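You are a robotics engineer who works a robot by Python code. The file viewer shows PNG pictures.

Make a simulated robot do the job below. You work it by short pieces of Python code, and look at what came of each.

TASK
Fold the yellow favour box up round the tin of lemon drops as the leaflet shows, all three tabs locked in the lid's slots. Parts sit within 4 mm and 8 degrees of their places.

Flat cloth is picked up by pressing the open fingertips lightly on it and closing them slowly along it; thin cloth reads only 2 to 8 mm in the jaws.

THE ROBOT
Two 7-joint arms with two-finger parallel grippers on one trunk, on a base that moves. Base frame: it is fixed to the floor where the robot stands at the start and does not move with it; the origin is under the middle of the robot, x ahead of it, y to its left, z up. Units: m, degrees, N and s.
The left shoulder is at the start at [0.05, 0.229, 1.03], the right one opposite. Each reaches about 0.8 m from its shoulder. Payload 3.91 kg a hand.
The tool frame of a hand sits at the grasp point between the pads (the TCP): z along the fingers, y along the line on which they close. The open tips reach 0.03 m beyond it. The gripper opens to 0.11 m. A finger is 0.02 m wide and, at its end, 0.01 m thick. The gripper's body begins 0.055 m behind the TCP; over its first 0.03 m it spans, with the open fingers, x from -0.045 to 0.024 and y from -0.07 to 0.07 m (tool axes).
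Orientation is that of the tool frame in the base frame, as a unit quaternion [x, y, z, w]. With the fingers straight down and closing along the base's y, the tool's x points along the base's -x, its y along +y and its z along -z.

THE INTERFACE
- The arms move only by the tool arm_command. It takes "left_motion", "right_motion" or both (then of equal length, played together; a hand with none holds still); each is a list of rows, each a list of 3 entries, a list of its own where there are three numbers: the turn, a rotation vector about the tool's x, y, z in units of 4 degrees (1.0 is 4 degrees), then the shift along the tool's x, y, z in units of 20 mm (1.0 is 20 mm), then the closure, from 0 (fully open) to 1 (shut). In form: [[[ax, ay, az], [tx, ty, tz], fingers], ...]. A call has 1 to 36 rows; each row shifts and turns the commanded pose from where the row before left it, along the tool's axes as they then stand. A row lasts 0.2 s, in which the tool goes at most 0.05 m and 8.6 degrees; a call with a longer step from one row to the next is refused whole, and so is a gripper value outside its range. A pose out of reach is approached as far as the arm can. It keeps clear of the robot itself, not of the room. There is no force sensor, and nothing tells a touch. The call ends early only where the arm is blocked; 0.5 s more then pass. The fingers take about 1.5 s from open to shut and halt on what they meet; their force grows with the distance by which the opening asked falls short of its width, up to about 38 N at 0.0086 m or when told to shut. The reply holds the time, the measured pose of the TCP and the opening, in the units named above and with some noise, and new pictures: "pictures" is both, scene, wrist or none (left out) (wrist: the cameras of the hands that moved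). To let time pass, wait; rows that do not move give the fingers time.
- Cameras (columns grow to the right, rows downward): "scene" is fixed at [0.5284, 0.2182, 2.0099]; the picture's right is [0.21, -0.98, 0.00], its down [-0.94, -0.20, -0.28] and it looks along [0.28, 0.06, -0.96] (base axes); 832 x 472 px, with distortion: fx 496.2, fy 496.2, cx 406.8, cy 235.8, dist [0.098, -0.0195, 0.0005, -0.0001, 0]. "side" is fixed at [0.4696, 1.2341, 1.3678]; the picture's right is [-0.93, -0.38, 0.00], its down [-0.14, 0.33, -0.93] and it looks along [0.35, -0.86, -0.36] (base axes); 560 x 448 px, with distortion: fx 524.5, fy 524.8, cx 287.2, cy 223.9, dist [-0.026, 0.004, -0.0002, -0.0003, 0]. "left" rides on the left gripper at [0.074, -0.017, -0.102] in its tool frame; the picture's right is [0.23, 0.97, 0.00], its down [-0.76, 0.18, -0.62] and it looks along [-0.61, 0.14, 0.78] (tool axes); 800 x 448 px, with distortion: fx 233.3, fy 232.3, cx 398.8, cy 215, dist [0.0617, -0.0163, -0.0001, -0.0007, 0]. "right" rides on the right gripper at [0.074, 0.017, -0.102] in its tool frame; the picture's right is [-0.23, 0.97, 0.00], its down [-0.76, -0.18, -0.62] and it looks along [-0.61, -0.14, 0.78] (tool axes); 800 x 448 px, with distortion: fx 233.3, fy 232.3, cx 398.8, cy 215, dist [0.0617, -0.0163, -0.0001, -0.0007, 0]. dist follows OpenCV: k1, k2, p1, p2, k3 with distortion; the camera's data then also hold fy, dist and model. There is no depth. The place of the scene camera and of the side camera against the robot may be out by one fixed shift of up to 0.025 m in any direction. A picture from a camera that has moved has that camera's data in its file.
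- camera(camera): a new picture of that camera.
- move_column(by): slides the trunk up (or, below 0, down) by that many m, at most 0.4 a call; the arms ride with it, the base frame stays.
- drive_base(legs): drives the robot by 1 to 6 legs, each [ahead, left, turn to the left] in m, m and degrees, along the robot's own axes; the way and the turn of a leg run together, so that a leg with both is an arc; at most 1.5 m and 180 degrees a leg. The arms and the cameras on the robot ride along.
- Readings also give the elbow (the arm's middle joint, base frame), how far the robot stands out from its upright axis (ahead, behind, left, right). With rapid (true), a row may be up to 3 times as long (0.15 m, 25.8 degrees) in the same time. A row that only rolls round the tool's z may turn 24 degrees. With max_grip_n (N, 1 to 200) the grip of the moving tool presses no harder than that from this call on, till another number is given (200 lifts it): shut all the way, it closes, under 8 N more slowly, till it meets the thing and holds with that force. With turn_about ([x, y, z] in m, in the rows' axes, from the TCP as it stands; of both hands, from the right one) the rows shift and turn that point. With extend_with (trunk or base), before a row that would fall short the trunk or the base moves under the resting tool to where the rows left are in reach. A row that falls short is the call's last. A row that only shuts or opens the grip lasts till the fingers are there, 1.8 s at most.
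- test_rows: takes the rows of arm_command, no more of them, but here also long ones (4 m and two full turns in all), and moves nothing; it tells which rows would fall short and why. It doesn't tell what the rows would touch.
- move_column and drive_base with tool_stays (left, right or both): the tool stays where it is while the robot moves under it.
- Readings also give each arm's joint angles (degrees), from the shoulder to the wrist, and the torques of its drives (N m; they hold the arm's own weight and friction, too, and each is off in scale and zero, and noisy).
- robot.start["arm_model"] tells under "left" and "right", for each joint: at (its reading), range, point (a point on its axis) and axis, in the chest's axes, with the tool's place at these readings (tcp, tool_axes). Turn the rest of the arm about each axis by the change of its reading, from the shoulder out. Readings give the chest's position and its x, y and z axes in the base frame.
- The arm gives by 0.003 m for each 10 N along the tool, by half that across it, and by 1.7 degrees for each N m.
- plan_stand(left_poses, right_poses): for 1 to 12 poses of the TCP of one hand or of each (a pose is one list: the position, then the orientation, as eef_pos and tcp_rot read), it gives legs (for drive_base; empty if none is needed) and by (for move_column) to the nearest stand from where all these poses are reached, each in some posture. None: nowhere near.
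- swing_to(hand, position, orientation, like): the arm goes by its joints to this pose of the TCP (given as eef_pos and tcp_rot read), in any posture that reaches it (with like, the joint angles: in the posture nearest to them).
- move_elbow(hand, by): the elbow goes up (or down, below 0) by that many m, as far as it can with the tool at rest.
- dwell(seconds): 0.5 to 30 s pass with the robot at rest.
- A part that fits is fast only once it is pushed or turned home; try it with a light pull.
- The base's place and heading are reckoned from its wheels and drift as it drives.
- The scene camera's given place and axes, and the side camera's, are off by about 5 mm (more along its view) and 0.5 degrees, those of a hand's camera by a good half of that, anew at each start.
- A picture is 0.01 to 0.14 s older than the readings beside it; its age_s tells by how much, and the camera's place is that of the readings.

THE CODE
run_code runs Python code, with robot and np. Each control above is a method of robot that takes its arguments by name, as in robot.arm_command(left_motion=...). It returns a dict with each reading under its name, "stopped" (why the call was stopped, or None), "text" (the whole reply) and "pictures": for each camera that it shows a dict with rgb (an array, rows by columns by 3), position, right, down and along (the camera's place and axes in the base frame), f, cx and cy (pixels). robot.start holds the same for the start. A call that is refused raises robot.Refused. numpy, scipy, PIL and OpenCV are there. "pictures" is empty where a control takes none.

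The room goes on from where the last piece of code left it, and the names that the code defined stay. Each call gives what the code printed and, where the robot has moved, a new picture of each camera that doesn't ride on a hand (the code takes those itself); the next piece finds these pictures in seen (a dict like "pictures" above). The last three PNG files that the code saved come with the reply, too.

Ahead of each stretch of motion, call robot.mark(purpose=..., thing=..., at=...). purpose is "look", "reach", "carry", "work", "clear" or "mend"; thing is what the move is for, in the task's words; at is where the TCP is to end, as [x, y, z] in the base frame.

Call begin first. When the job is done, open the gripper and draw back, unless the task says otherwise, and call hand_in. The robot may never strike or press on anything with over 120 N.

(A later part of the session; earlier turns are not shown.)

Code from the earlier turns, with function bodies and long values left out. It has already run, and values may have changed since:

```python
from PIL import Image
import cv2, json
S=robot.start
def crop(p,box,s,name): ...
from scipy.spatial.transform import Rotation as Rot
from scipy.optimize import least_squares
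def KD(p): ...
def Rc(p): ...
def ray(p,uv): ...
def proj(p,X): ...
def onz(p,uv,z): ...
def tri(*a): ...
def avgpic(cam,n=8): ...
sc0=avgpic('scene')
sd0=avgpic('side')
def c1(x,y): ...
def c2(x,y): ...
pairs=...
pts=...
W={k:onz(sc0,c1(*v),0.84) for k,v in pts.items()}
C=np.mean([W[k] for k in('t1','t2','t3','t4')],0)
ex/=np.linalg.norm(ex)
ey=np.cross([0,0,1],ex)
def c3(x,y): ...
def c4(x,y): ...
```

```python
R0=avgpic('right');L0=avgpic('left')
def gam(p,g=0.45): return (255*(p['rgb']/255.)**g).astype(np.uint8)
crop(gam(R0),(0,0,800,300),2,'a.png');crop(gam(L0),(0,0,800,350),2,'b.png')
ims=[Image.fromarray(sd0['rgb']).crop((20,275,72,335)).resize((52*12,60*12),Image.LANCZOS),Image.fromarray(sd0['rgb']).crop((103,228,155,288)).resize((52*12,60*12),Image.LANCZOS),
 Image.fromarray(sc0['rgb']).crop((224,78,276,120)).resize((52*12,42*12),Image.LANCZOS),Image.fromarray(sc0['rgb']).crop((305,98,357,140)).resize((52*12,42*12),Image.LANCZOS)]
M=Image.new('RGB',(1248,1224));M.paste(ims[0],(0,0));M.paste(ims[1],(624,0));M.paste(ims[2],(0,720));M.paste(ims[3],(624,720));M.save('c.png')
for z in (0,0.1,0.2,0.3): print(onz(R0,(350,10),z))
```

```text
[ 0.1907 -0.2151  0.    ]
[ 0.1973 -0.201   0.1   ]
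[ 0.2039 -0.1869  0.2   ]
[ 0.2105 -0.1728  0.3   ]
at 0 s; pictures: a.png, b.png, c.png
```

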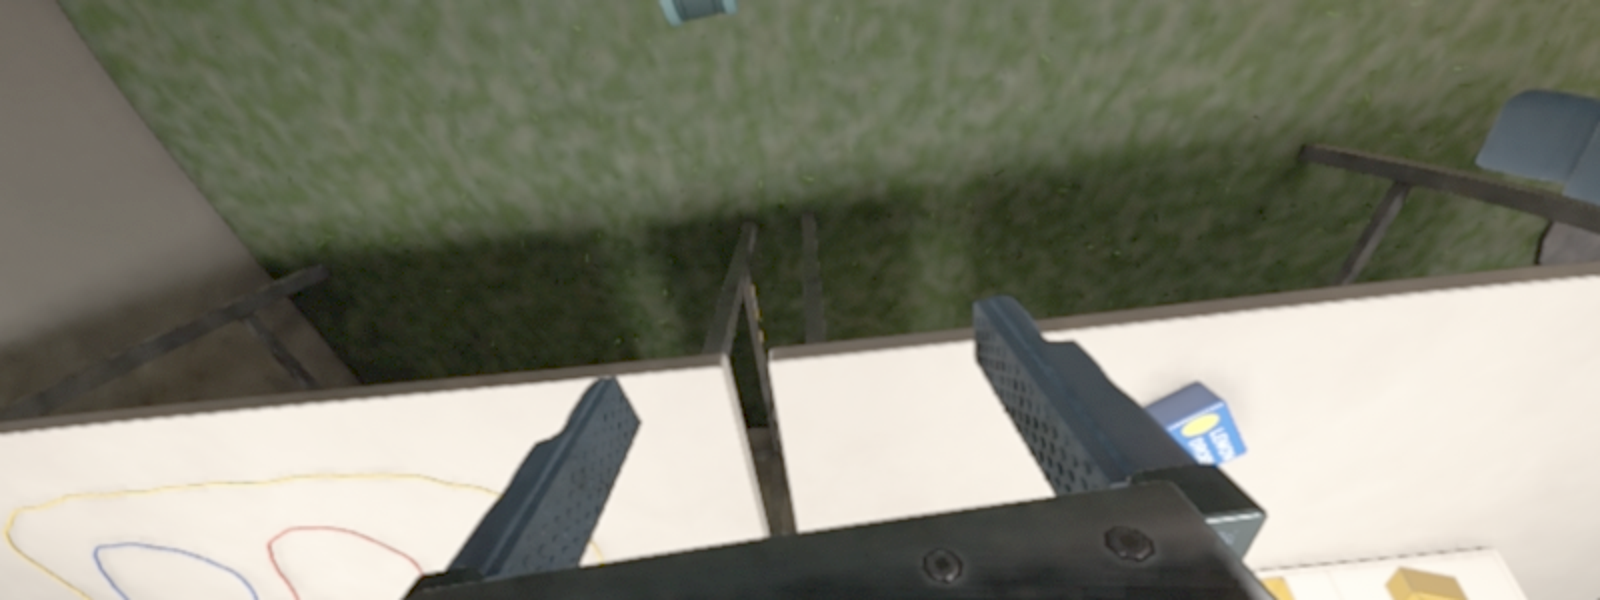

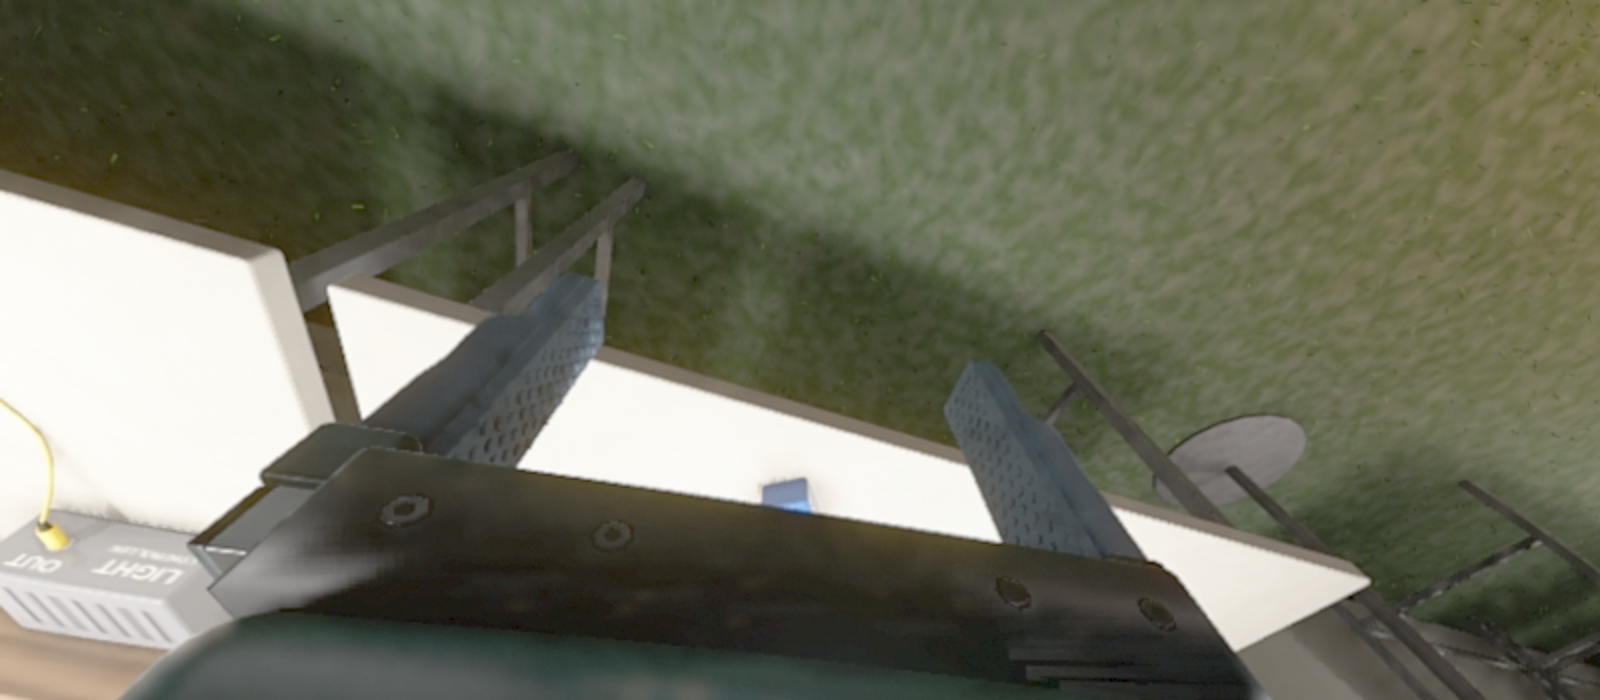

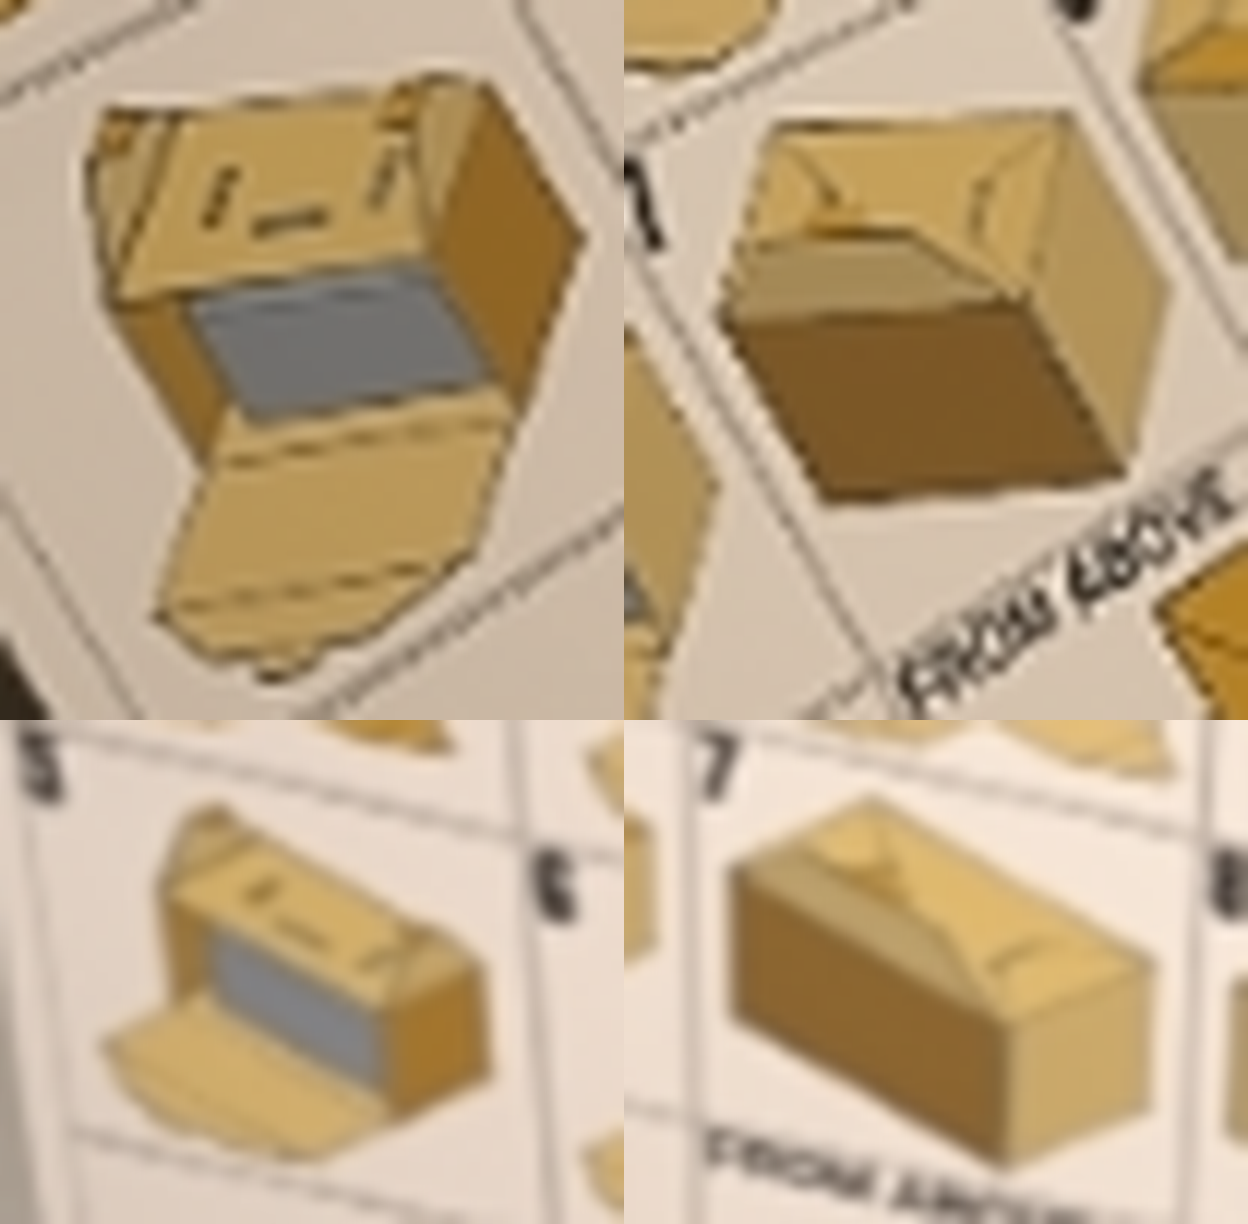

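```python
AM=S['arm_model']
def fk(h,q,full=False):
    m=AM[h];T=np.eye(4);P=[]
    for i in range(7):
        a=np.array(m['axis'][i]);a=a/np.linalg.norm(a);p=np.array(m['point'][i])
        P.append(T[:3,:3]@p+T[:3,3])
        R=Rot.from_rotvec(a*np.radians(q[i]-m['at'][i])).as_matrix()
        A=np.eye(4);A[:3,:3]=R;A[:3,3]=p-R@p;T=T@A
    p=T[:3,:3]@np.array(m['tcp'])+T[:3,3];R=T[:3,:3]@np.array(m['tool_axes']).T
    return (p,R,P) if full else (p,R)
def Rz(d): return Rot.from_euler('z',d,degrees=True).as_matrix()
def Ry(d): return Rot.from_euler('y',d,degrees=True).as_matrix()
def Rx(d): return Rot.from_euler('x',d,degrees=True).as_matrix()
DOWN=np.diag([-1.,1,-1])
def quat(R): return Rot.from_matrix(R).as_quat().tolist()
for x in (0.85,0.95,1.0,1.05,1.1):
  for y in (0.07,0.2):
    try:
        r=robot.plan_stand(right_poses=[[x,y,0.89]+quat(Rz(-6.5)@DOWN)]); print(x,y,r['text'])
    except Exception as e: print(x,y,e)
print('legs',onz(R0,(404,108),0),onz(L0,(321,92),0),onz(R0,(652,76),0),onz(L0,(521,166),0),onz(R0,(376,113),0))
# gripper's shape from its own camera
def toolray(p,uv,pos,q):
    o,d=ray(p,uv);R=Rot.from_quat(q).as_matrix();return R.T@(o-pos),R.T@d
for n,uv,ax,val in [('tipL_in',(320,211),2,.03),('tipL_in2',(308,189),2,.03),('tipR_in',(488,179),2,.03),('tipR_in2',(487,152),2,.03),('tipR_out',(503,148),2,.03),('plateL',(209,288),0,.024),('plateR',(588,240),0,.024),('plateL2',(160,363),0,.024),('plateR2',(645,310),0,.024),('blockR',(632,257),2,-.055)]:
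    o,d=toolray(R0,uv,np.array(S['right_eef_pos']),S['right_tcp_rot']);print(n,o+d*(val-o[ax])/d[ax])
```

```text
0.85 0.07 legs: [[0.3, 0.075, 0.0], [0.0, 0.0, 15.0]]
by: 0.0
0.85 0.2 legs: [[0.375, 0.225, 0.0]]
by: 0.0
0.95 0.07 legs: [[0.375, 0.225, 0.0], [0.0, 0.0, 15.0]]
by: 0.0
0.95 0.2 legs: [[0.375, 0.3, 0.0], [0.0, 0.0, 15.0]]
by: 0.0
1.0 0.07 legs: [[0.3, 0.075, 0.0], [0.0, 0.0, 60.0]]
by: 0.0
1.0 0.2 legs: [[0.3, 0.225, 0.0], [0.0, 0.0, 60.0]]
by: 0.0
1.05 0.07 legs: [[0.3, 0.15, 0.0], [0.0, 0.0, 60.0]]
by: 0.0
1.05 0.2 legs: [[0.375, 0.375, 0.0], [0.0, 0.0, 60.0]]
by: -0.1
1.1 0.07 legs: [[0.3, 0.15, 0.0], [0.0, 0.0, 60.0]]
by: 0.0
1.1 0.2 legs: [[0.375, 0.375, 0.0], [0.0, 0.0, 60.0]]
by: -0.1
legs [ 0.596  -0.0796  0.    ] [ 0.595  -0.0835  0.    ] [0.7388 1.0612 0.    ] [0.7247 1.0471 0.    ] [ 0.5867 -0.2261  0.    ]
tipL_in [-0.0126 -0.0599  0.03  ]
tipL_in2 [ 0.006  -0.0596  0.03  ]
tipR_in [-0.0131  0.0551  0.03  ]
tipR_in2 [0.0056 0.0543 0.03  ]
tipR_out [0.0059 0.0632 0.03  ]
plateL [ 0.024  -0.0543 -0.0571]
plateR [ 0.024   0.0513 -0.0606]
plateL2 [ 0.024  -0.0522 -0.0777]
plateR2 [ 0.024   0.0502 -0.0779]
blockR [ 0.0074  0.0692 -0.055 ]
at 0 s; pictures: scene, side
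```

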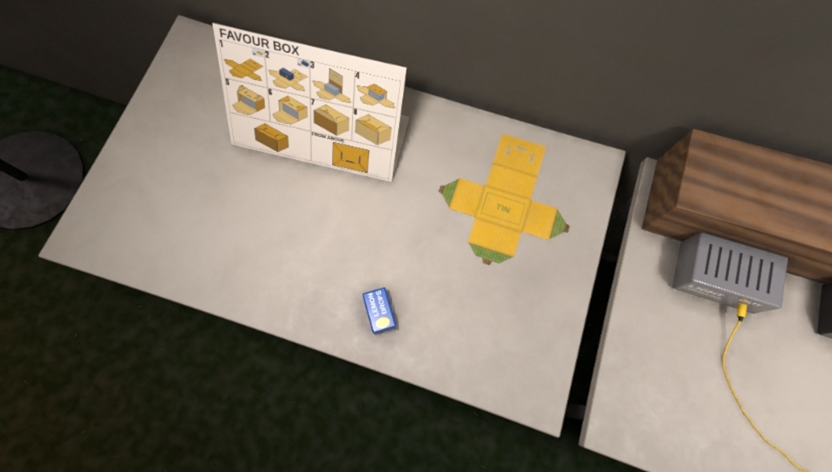

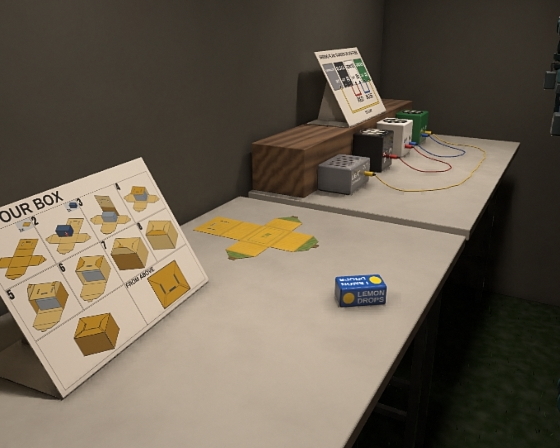

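```python
def sub(p,box,s,g=0.5):
    a=gam(p,g) if g!=1 else p['rgb']
    im=Image.fromarray(a).crop(box); return im.resize((int(im.width*s),int(im.height*s)),Image.BICUBIC)
M=Image.new('RGB',(1400,1400))
M.paste(sub(R0,(255,175,325,245),10),(0,0));M.paste(sub(R0,(480,140,550,210),10),(700,0))
M.paste(sub(L0,(240,130,310,200),10),(0,700));M.paste(sub(L0,(465,170,535,240),10),(700,700));M.save('a.png')
def ik(h,p,R,q0,w=1e-3,qn=None):
    rg=np.array(AM[h]['range']);qn=np.array(q0 if qn is None else qn,float)
    def f(q):
        a,B=fk(h,q);return np.r_[(a-p)*10,Rot.from_matrix(B@R.T).as_rotvec()*2,w*np.radians(q-qn)]
    r=least_squares(f,np.clip(q0,rg[:,0]+.01,rg[:,1]-.01),bounds=(rg[:,0],rg[:,1]),x_scale=30,max_nfev=60)
    a,B=fk(h,r.x);return r.x,np.linalg.norm(a-p),np.degrees(np.linalg.norm(Rot.from_matrix(B@R.T).as_rotvec()))
def follow(h,poses,q0,cz=1.03,n=6,show=True):
    q=np.array(q0,float);p0,R0_=fk(h,q)
    for p,R in poses:
        p=np.array(p)-[0,0,cz];rv=Rot.from_matrix(R0_.T@R).as_rotvec();worst=0
        for s in np.linspace(0,1,n+1)[1:]:
            q,e,ea=ik(h,p0+(p-p0)*s,R0_@Rot.from_rotvec(rv*s).as_matrix(),q,w=0.01);worst=max(worst,e)
        if show: print(np.round(q),'err',round(worst,4),round(ea,1),'elbow',np.round(fk(h,q,True)[2][3]+[0,0,cz],2))
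        p0,R0_=p,R
    return q
qR=S['right_joint angles']
for yaw0 in (36,-144):
  print('pick yaw',yaw0)
  sg=1 if yaw0>0 else -1
  follow('right',[([0.31,-0.02,0.89],Rz(yaw0/2)@DOWN),([0.31,-0.02,0.89],Rz(yaw0)@DOWN),([0.45,-0.15,0.95],Rz(yaw0-63)@DOWN),([0.62,-0.22,0.89],Rz(yaw0-126)@DOWN)],qR)
for y in (0.3,0.45,0.6):
  for x in (1.0,1.05,1.1):
    r=robot.plan_stand(right_poses=[[x,y,0.89]+quat(Rz(-96.5)@DOWN)],left_poses=[[x-0.05,y+0.4,0.95]+quat(Rz(-6.5)@DOWN)]); print(x,y,r['text'].replace('\n',' '))
```

```text
pick yaw 36
[107.  20. -96. 121. -76.  82. -99.] err 0.0 0.0 elbow [ 0.34 -0.32  1.12]
[ 106.   20.  -95.  121.  -77.   83. -117.] err 0.0 0.0 elbow [ 0.34 -0.32  1.11]
[112.  38. -99. 100. -72.  92. -92.] err 0.0 0.0 elbow [ 0.29 -0.4   1.13]
[ 102.   22. -106.   49.  -74.   88.  -65.] err 0.0 0.0 elbow [ 0.34 -0.33  1.08]
pick yaw -144
[ 123.   17. -110.  121.  -66.   67.  -15.] err 0.0 0.0 elbow [ 0.31 -0.3   1.19]
[ 133.   12. -120.  121.  -57.   57.   51.] err 0.0 0.0 elbow [ 0.28 -0.28  1.23]
[ 140.   25. -137.  100.  -47.   68.   74.] err 0.0 0.0 elbow [ 0.25 -0.35  1.24]
[ 115.   13. -147.   49.  -36.   75.  105.] err 0.0 0.0 elbow [ 0.33 -0.29  1.14]
1.0 0.3 legs: [[0.45, 0.6, 0.0]] by: 0.0
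1.05 0.3 legs: [[0.45, 0.6, 0.0]] by: 0.1
1.1 0.3 legs: None by: None
1.0 0.45 legs: [[0.45, 0.6, 0.0]] by: 0.0
1.05 0.45 legs: [[0.45, 0.6, 0.0]] by: 0.1
1.1 0.45 legs: None by: None
1.0 0.6 legs: [[0.45, 0.75, 0.0]] by: 0.0
1.05 0.6 legs: [[0.45, 0.75, 0.0]] by: 0.1
1.1 0.6 legs: None by: None
at 0 s; pictures: scene, side, a.png
```

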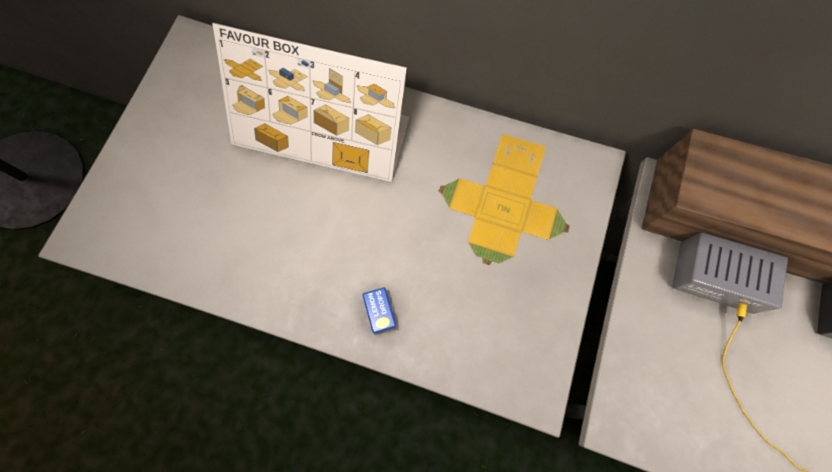

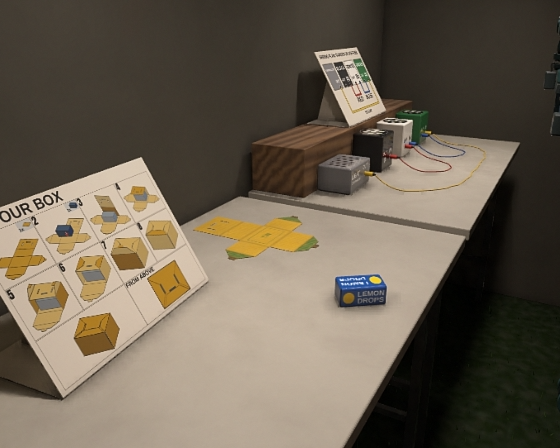

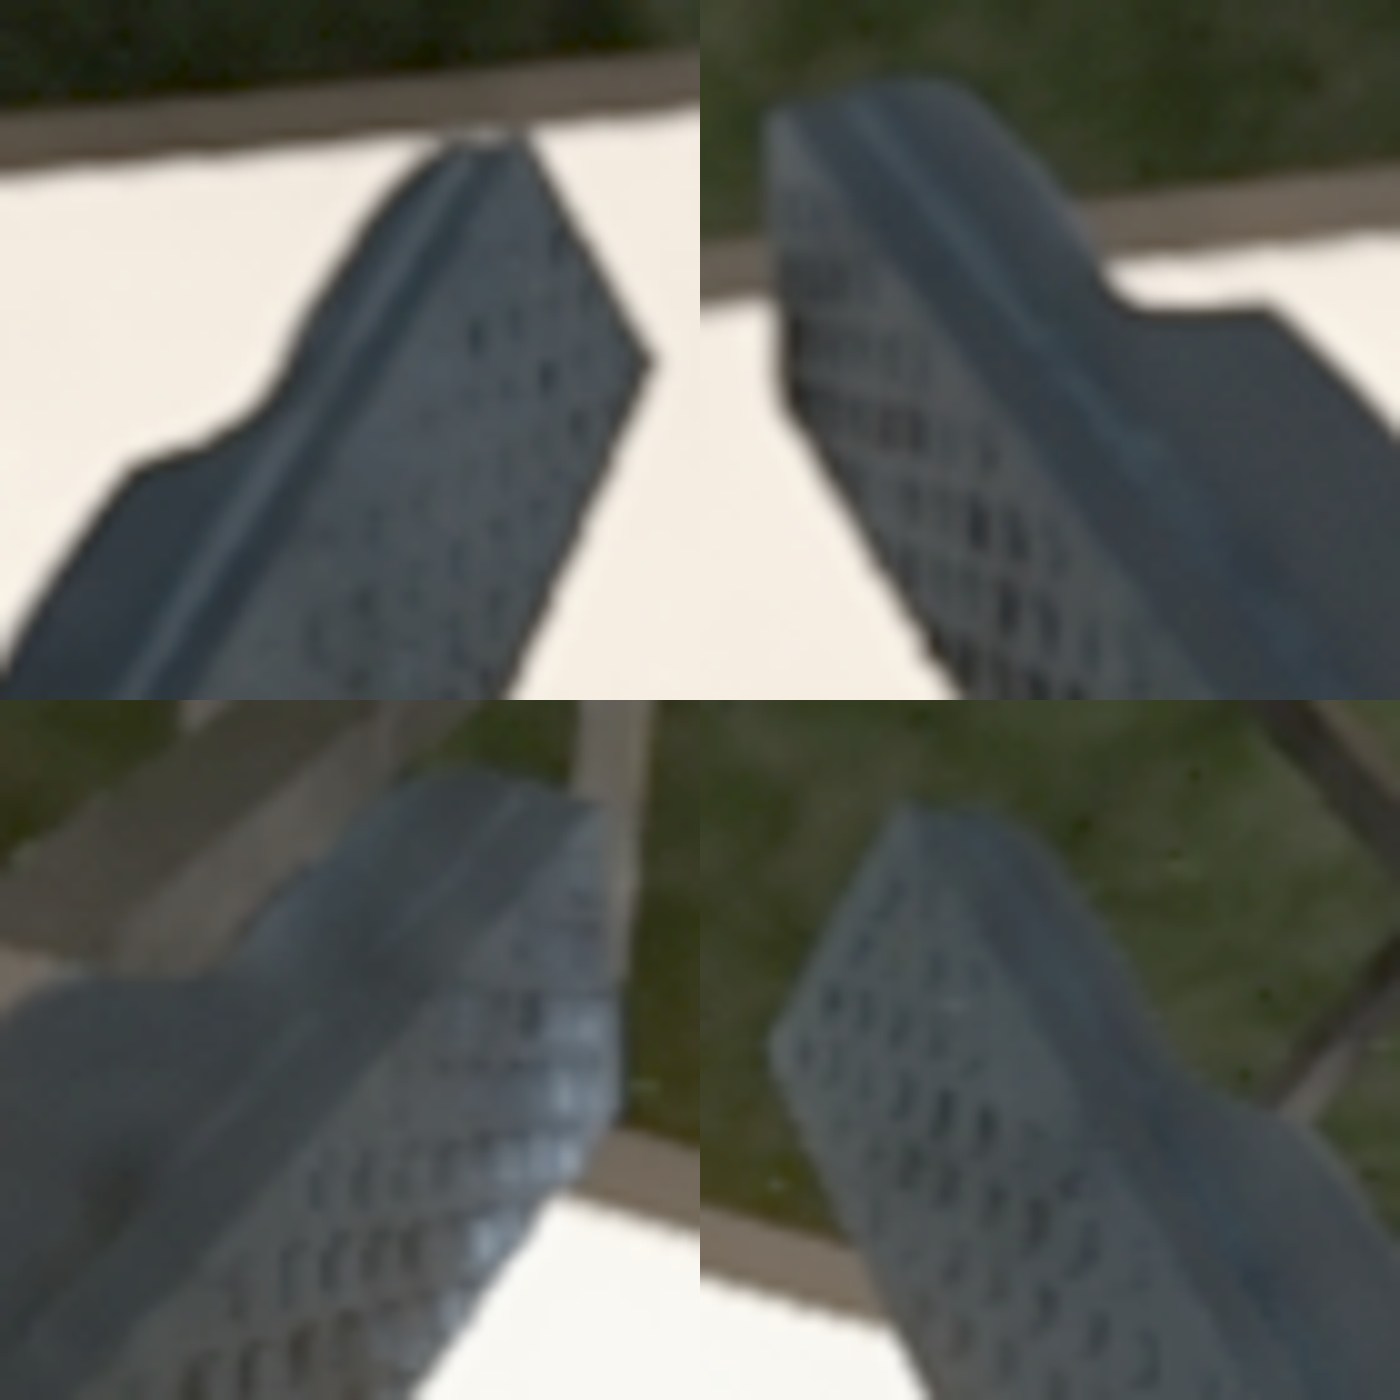

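```python
from scipy.spatial.transform import Slerp
from scipy.interpolate import PchipInterpolator
cmd={h:[np.array(S[h+'_eef_pos']),Rot.from_quat(S[h+'_tcp_rot']).as_matrix(),0.11] for h in('left','right')}
last=S;LOG=[]
def meas(h,r=None):
    r=r or last; return np.array(r[h+'_eef_pos']),Rot.from_quat(r[h+'_tcp_rot']).as_matrix(),r[h+'_grip_width']
def mkrows(h,poses,start=None):
    p,R,g=start or cmd[h];rows=[]
    for p1,R1,g1 in poses:
        a=np.degrees(Rot.from_matrix(R.T@R1).as_rotvec())/4;t=R.T@(np.array(p1)-p)/0.02
        rows.append([a.tolist(),t.tolist(),float(np.clip(1-g1/0.11,0,1))]);p,R=np.array(p1),R1
    return rows
def ang(A,B): return np.degrees(np.linalg.norm(Rot.from_matrix(A.T@B).as_rotvec()))
def dense(way,m=30):
    out=[way[0]]
    for (p0,R0,g0),(p1,R1,g1) in zip(way[:-1],way[1:]):
        rv=Rot.from_matrix(R0.T@R1).as_rotvec()
        for s in np.linspace(0,1,m+1)[1:]: out.append((np.array(p0)+(np.array(p1)-p0)*s,R0@Rot.from_rotvec(rv*s).as_matrix(),g0+(g1-g0)*s))
    return out
def timed(way,v=0.035,w=7.5,n=None,ease=0.25,vg=0.014):
    # rows along a dense path, eased at both ends; v, w: most per row
    D=dense(way,max(2,int(120/len(way))))
    c=np.array([0]+[max(np.linalg.norm(b[0]-a[0])/v,ang(a[1],b[1])/w,abs(a[2]-b[2])/vg,1e-6) for a,b in zip(D[:-1],D[1:])]).cumsum()
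    T=c[-1]
    if n is None: n=max(1,int(np.ceil(T+min(2,T))))
    k=min(max(n-T,0),n/2,2.5); t=np.linspace(0,n,2001)
    vel=np.minimum(1,np.minimum(t,n-t)/k+1e-6) if k>0.05 else np.ones_like(t)
    s=np.cumsum(vel);s=(s-s[0])/(s[-1]-s[0])*T;out=[]
    for i in range(1,n+1):
        x=np.interp(i,t,s);j=min(np.searchsorted(c,x,side='left'),len(D)-1);j=max(j,1);f=np.clip((x-c[j-1])/(c[j]-c[j-1]),0,1)
        a,b=D[j-1],D[j];out.append((a[0]+(b[0]-a[0])*f,a[1]@Rot.from_rotvec(Rot.from_matrix(a[1].T@b[1]).as_rotvec()*f).as_matrix(),a[2]+(b[2]-a[2])*f))
    return out
def curve(h,way,m=12,start=None):
    # smooth path through way points, from the commanded pose
    W=[tuple(start or cmd[h])]+[(np.array(p,float),R,g) for p,R,g in way]
    if len(W)==2: return W
    c=np.array([0]+[max(np.linalg.norm(b[0]-a[0])/0.035,ang(a[1],b[1])/7.5,0.05) for a,b in zip(W[:-1],W[1:])]).cumsum()
    P=PchipInterpolator(c,[w[0] for w in W]);sl=Slerp(c,Rot.from_matrix([w[1] for w in W]))
    xs=np.unique(np.concatenate([np.linspace(a,b,m) for a,b in zip(c[:-1],c[1:])]))
    return [(P(x),sl(x).as_matrix(),np.interp(x,c,[w[2] for w in W])) for x in xs]
def report(hs=('left','right')):
    for h in hs:
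        p,R,g=meas(h);print(h,'p',p,'dev mm',np.round((p-cmd[h][0])*1000,1),'deg',np.round(np.degrees(Rot.from_matrix(R@cmd[h][1].T).as_rotvec()),1),'grip',g,'\n   q',last[h+'_joint angles'],'tq',last[h+'_joint torques'],'elb',last[h+'_elbow'])
def run(left=None,right=None,quiet=False,**kw):
    global last
    P={h:list(x) for h,x in(('left',left),('right',right)) if x}
    n=max(len(x) for x in P.values())
    for h in P: P[h]+=[P[h][-1]]*(n-len(P[h]))
    nc=int(np.ceil(n/36));sz=int(np.ceil(n/nc))
    for i in range(0,n,sz):
        r=robot.arm_command(**{h+'_motion':mkrows(h,P[h][i:i+sz]) for h in P},**kw);last=r;LOG.append(r)
        for h in P: e=P[h][i:i+sz][-1];cmd[h]=[np.array(e[0]),e[1],e[2]]
        if r['stopped']: print('STOPPED',r['stopped'],r['text']);break
    if not quiet: print('t',last['t'],'rows',n,'chest',last['chest position']);report(list(P))
    return not r['stopped']
def test(left=None,right=None,show=True):
    kw={}
    P={h:list(x) for h,x in(('left',left),('right',right)) if x};n=max(len(x) for x in P.values())
    for h,x in P.items():
        x=x+[x[-1]]*(n-len(x))
        idx=np.unique(np.linspace(0,n-1,min(n,36)).round().astype(int));kw[h+'_motion']=mkrows(h,[x[i] for i in idx])
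    r=robot.test_rows(**kw)
    if show: print(r['text'])
    return r
for name,y0,sg,end in [('cw',36,-1,(0.52,-0.03)),('cw2',36,-1,(0.52,-0.12)),('ccw',-144,1,(0.52,-0.03))]:
    way=[([0.29,0.058,0.98],Rz(y0)@DOWN,.08),([0.29,0.058,0.90],Rz(y0)@DOWN,.08),([0.45,-0.05,0.96],Rz(y0-63)@DOWN,.08),([0.615,-0.15,0.89],Rz(y0-126)@DOWN,.08),
     ([(0.615+end[0])/2,(-0.15+end[1])/2,0.89],Rz(y0-126+90*sg)@DOWN,.08),([*end,0.89],Rz(y0-126+180*sg)@DOWN,.08)]
    print(name);r=test(right=timed(curve('right',way)))
print(r.keys())
```

```text
cw
every row is in reach
cw2
every row is in reach
ccw
every row is in reach
dict_keys(['stopped', 'text', 'every row is in reach', 'pictures'])
at 0 s; pictures: scene, side
```

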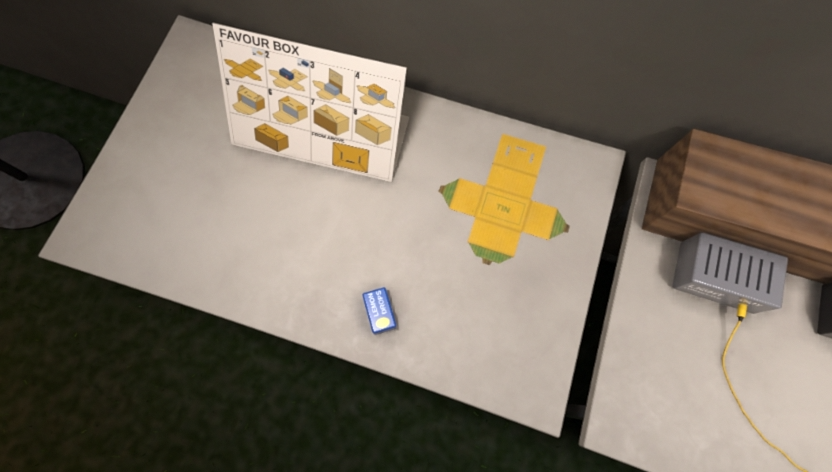

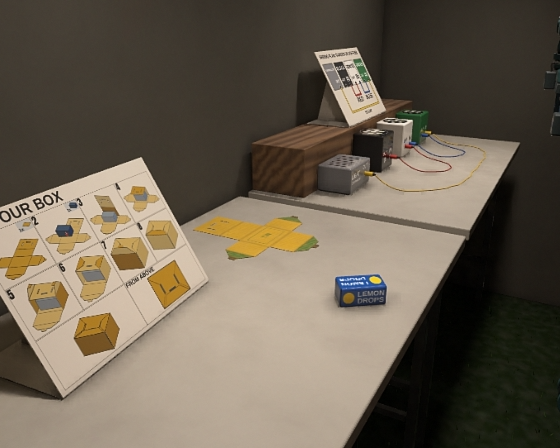

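```python
robot.mark(purpose="reach",thing="tin of lemon drops",at=[0.685,0.32,0.895])
r=robot.drive_base(legs=[[0.2,0.325,-6.5],[0.167,0,0]]);last=r;print(r['text'])
for h in cmd: p,R,g=meas(h);cmd[h]=[p,R,0.11]
R1=avgpic('right',4);L1=avgpic('left',4)
crop(R1,(0,0,800,448),2,'a.png');crop(L1,(0,0,800,448),2,'b.png')
```

```text
t: 4.8
left_eef_pos: [0.7508, 0.4974, 1.1418]
left_tcp_rot: [0.051, 0.999, 0.0, 0.0]
left_grip_width: 0.1098
left_joint angles: [-13.5, 138.0, 47.7, 100.8, 141.6, -100.5, 42.7]
left_joint torques: [6.25, 4.37, 4.15, -3.98, 0.03, -0.01, 0.01]
left_elbow: [0.5476, 0.7084, 1.2606]
right_eef_pos: [0.7263, 0.2102, 1.187]
right_tcp_rot: [0.052, 0.999, 0.0, 0.0]
right_grip_width: 0.1099
right_joint angles: [132.9, 17.5, -80.6, 80.4, -49.6, 115.2, -104.2]
right_joint torques: [10.4, 1.75, 3.84, -2.23, 0.09, -0.05, 0.02]
right_elbow: [0.6209, -0.0302, 1.2365]
trunk travel left (down, up): [-0.25, 0.253]
robot x, y, heading: [0.3873, 0.2963, -6.0]
stands out: [0.394, 0.295, 0.5, 0.369]
chest position: [0.3851, 0.2967, 1.031]
chest axes: [[0.9948, -0.1022, -0.0001], [0.1022, 0.9948, 0.0], [0.0001, 0.0, 1.0]]
at 5 s; pictures: scene, side, a.png, b.png
```

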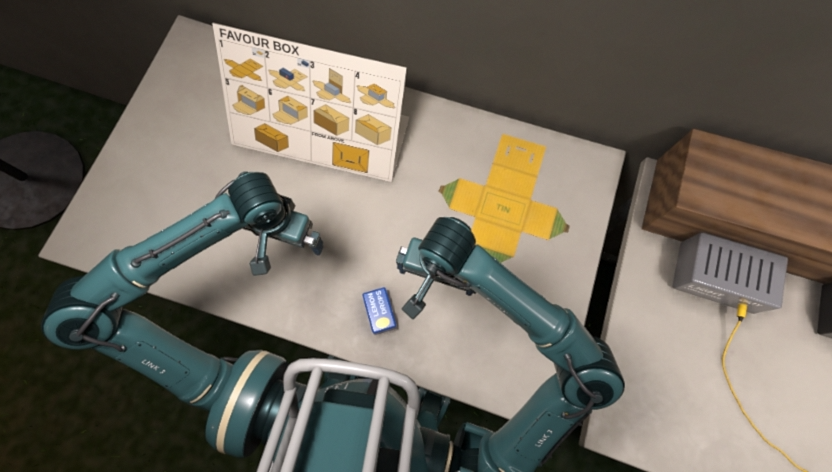

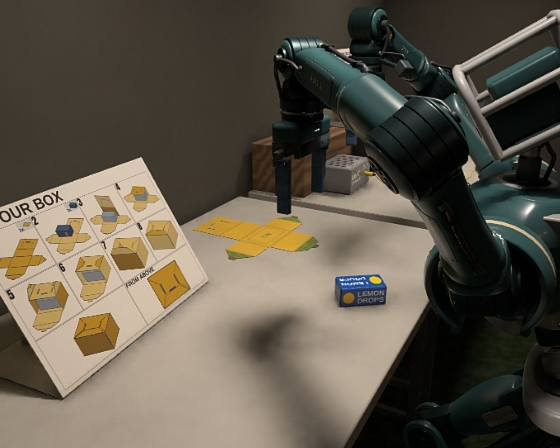

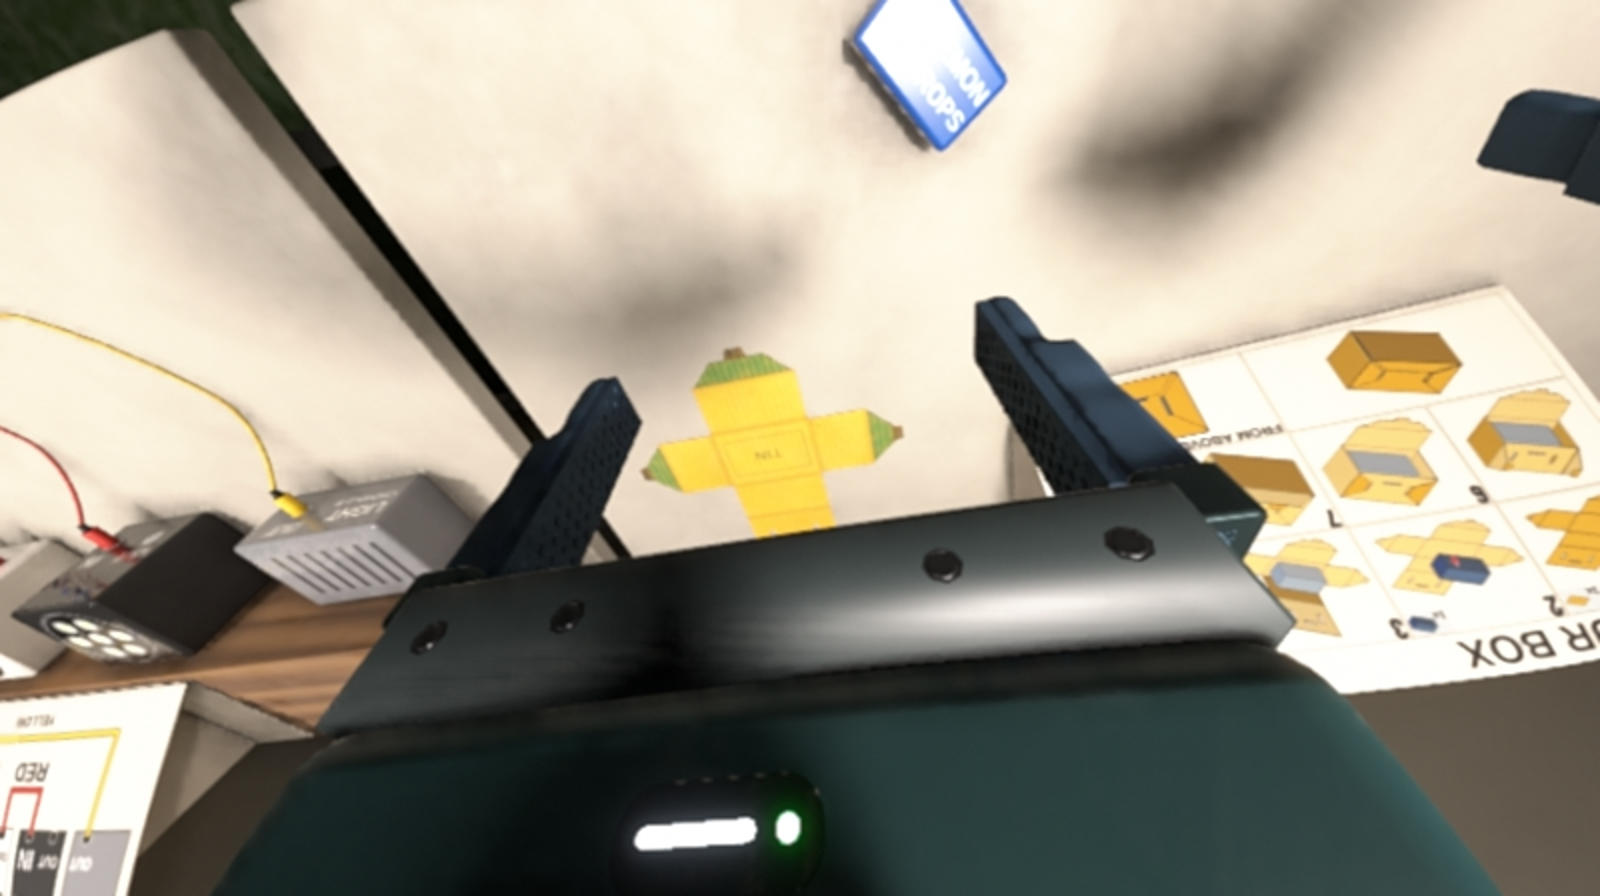

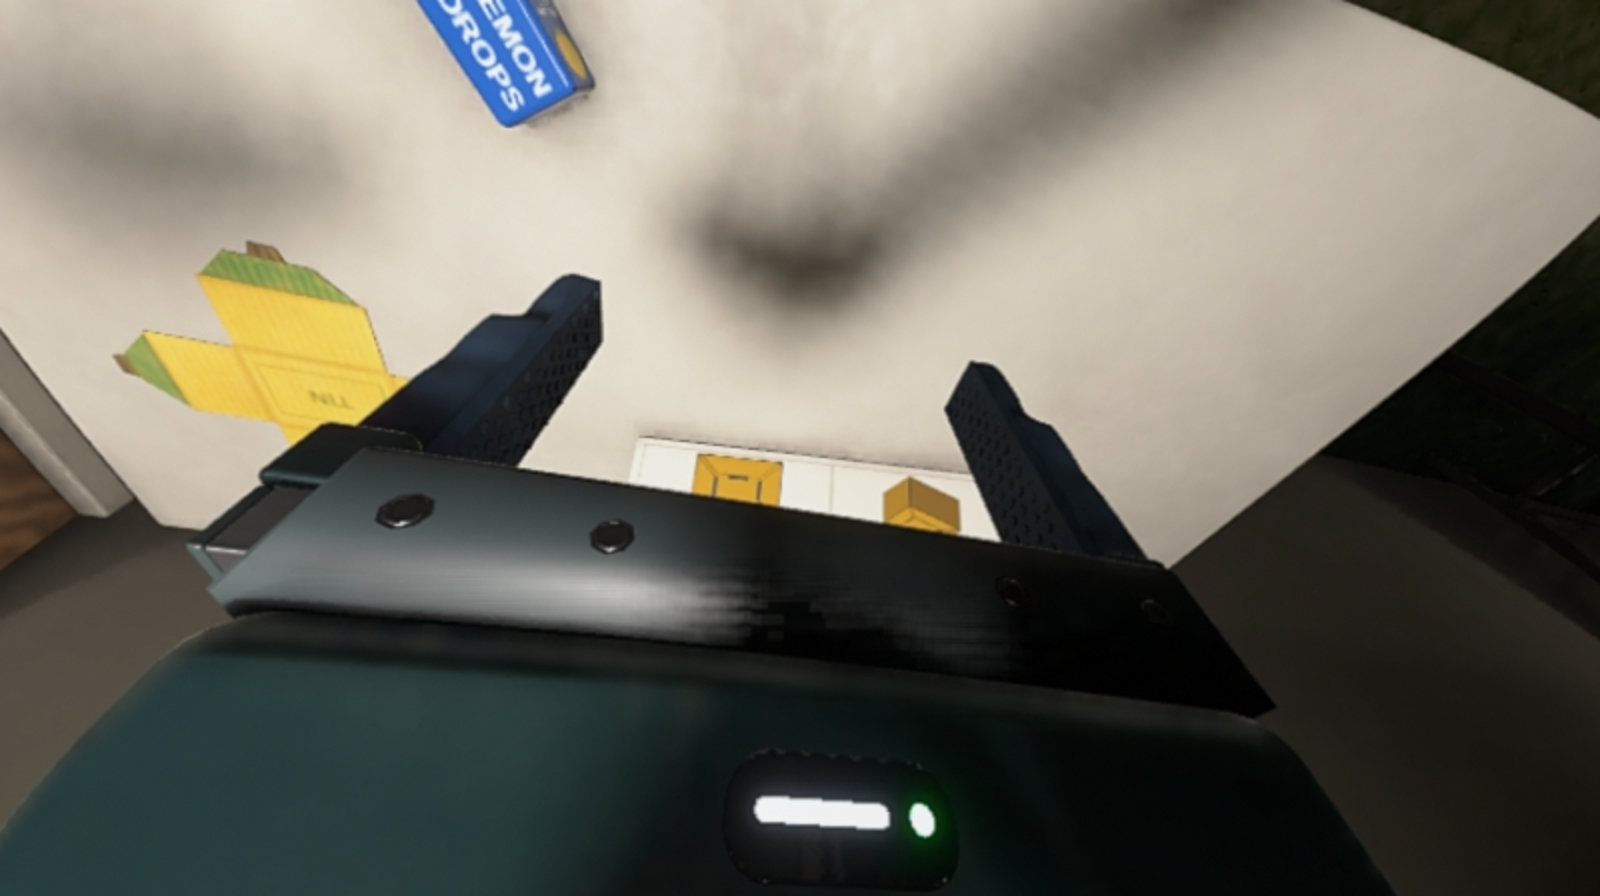

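```python
def grid(p,box,s,g=1,step=10,over=None):
    im=np.array(sub(p,box,s,g)).copy()
    for x in range((box[0]//step+1)*step,box[2],step):
        X=int((x-box[0]+.5)*s);cv2.line(im,(X,0),(X,8),(255,0,0),1);cv2.putText(im,str(x),(X-12,20),0,0.4,(255,0,0),1)
    for y in range((box[1]//step+1)*step,box[3],step):
        Y=int((y-box[1]+.5)*s);cv2.line(im,(0,Y),(8,Y),(255,0,0),1);cv2.putText(im,str(y),(10,Y+4),0,0.4,(255,0,0),1)
    for L in (over or []):
        L=np.array(L,float)
        if len(L)>1: L=np.concatenate([np.linspace(a,b,8) for a,b in zip(L[:-1],L[1:])])
        uv=(proj(p,L)-[box[0]-.5,box[1]-.5])*s
        if len(uv)==1: cv2.circle(im,tuple(uv[0].round().astype(int).tolist()),3,(255,0,255),1)
        else: cv2.polylines(im,[(uv*16).round().astype(np.int32)],False,(255,0,255),1,cv2.LINE_AA,4)
    return Image.fromarray(im)
grid(R1,(310,165,470,280),9).save('a.png');grid(L1,(45,110,215,230),8).save('b.png')
M=Image.new('RGB',(1800,850));M.paste(grid(R1,(415,0,515,85),9),(0,0));M.paste(grid(L1,(205,0,305,85),9),(900,0));M.save('c.png')
```

```text
at 5 s; pictures: a.png, b.png, c.png
```

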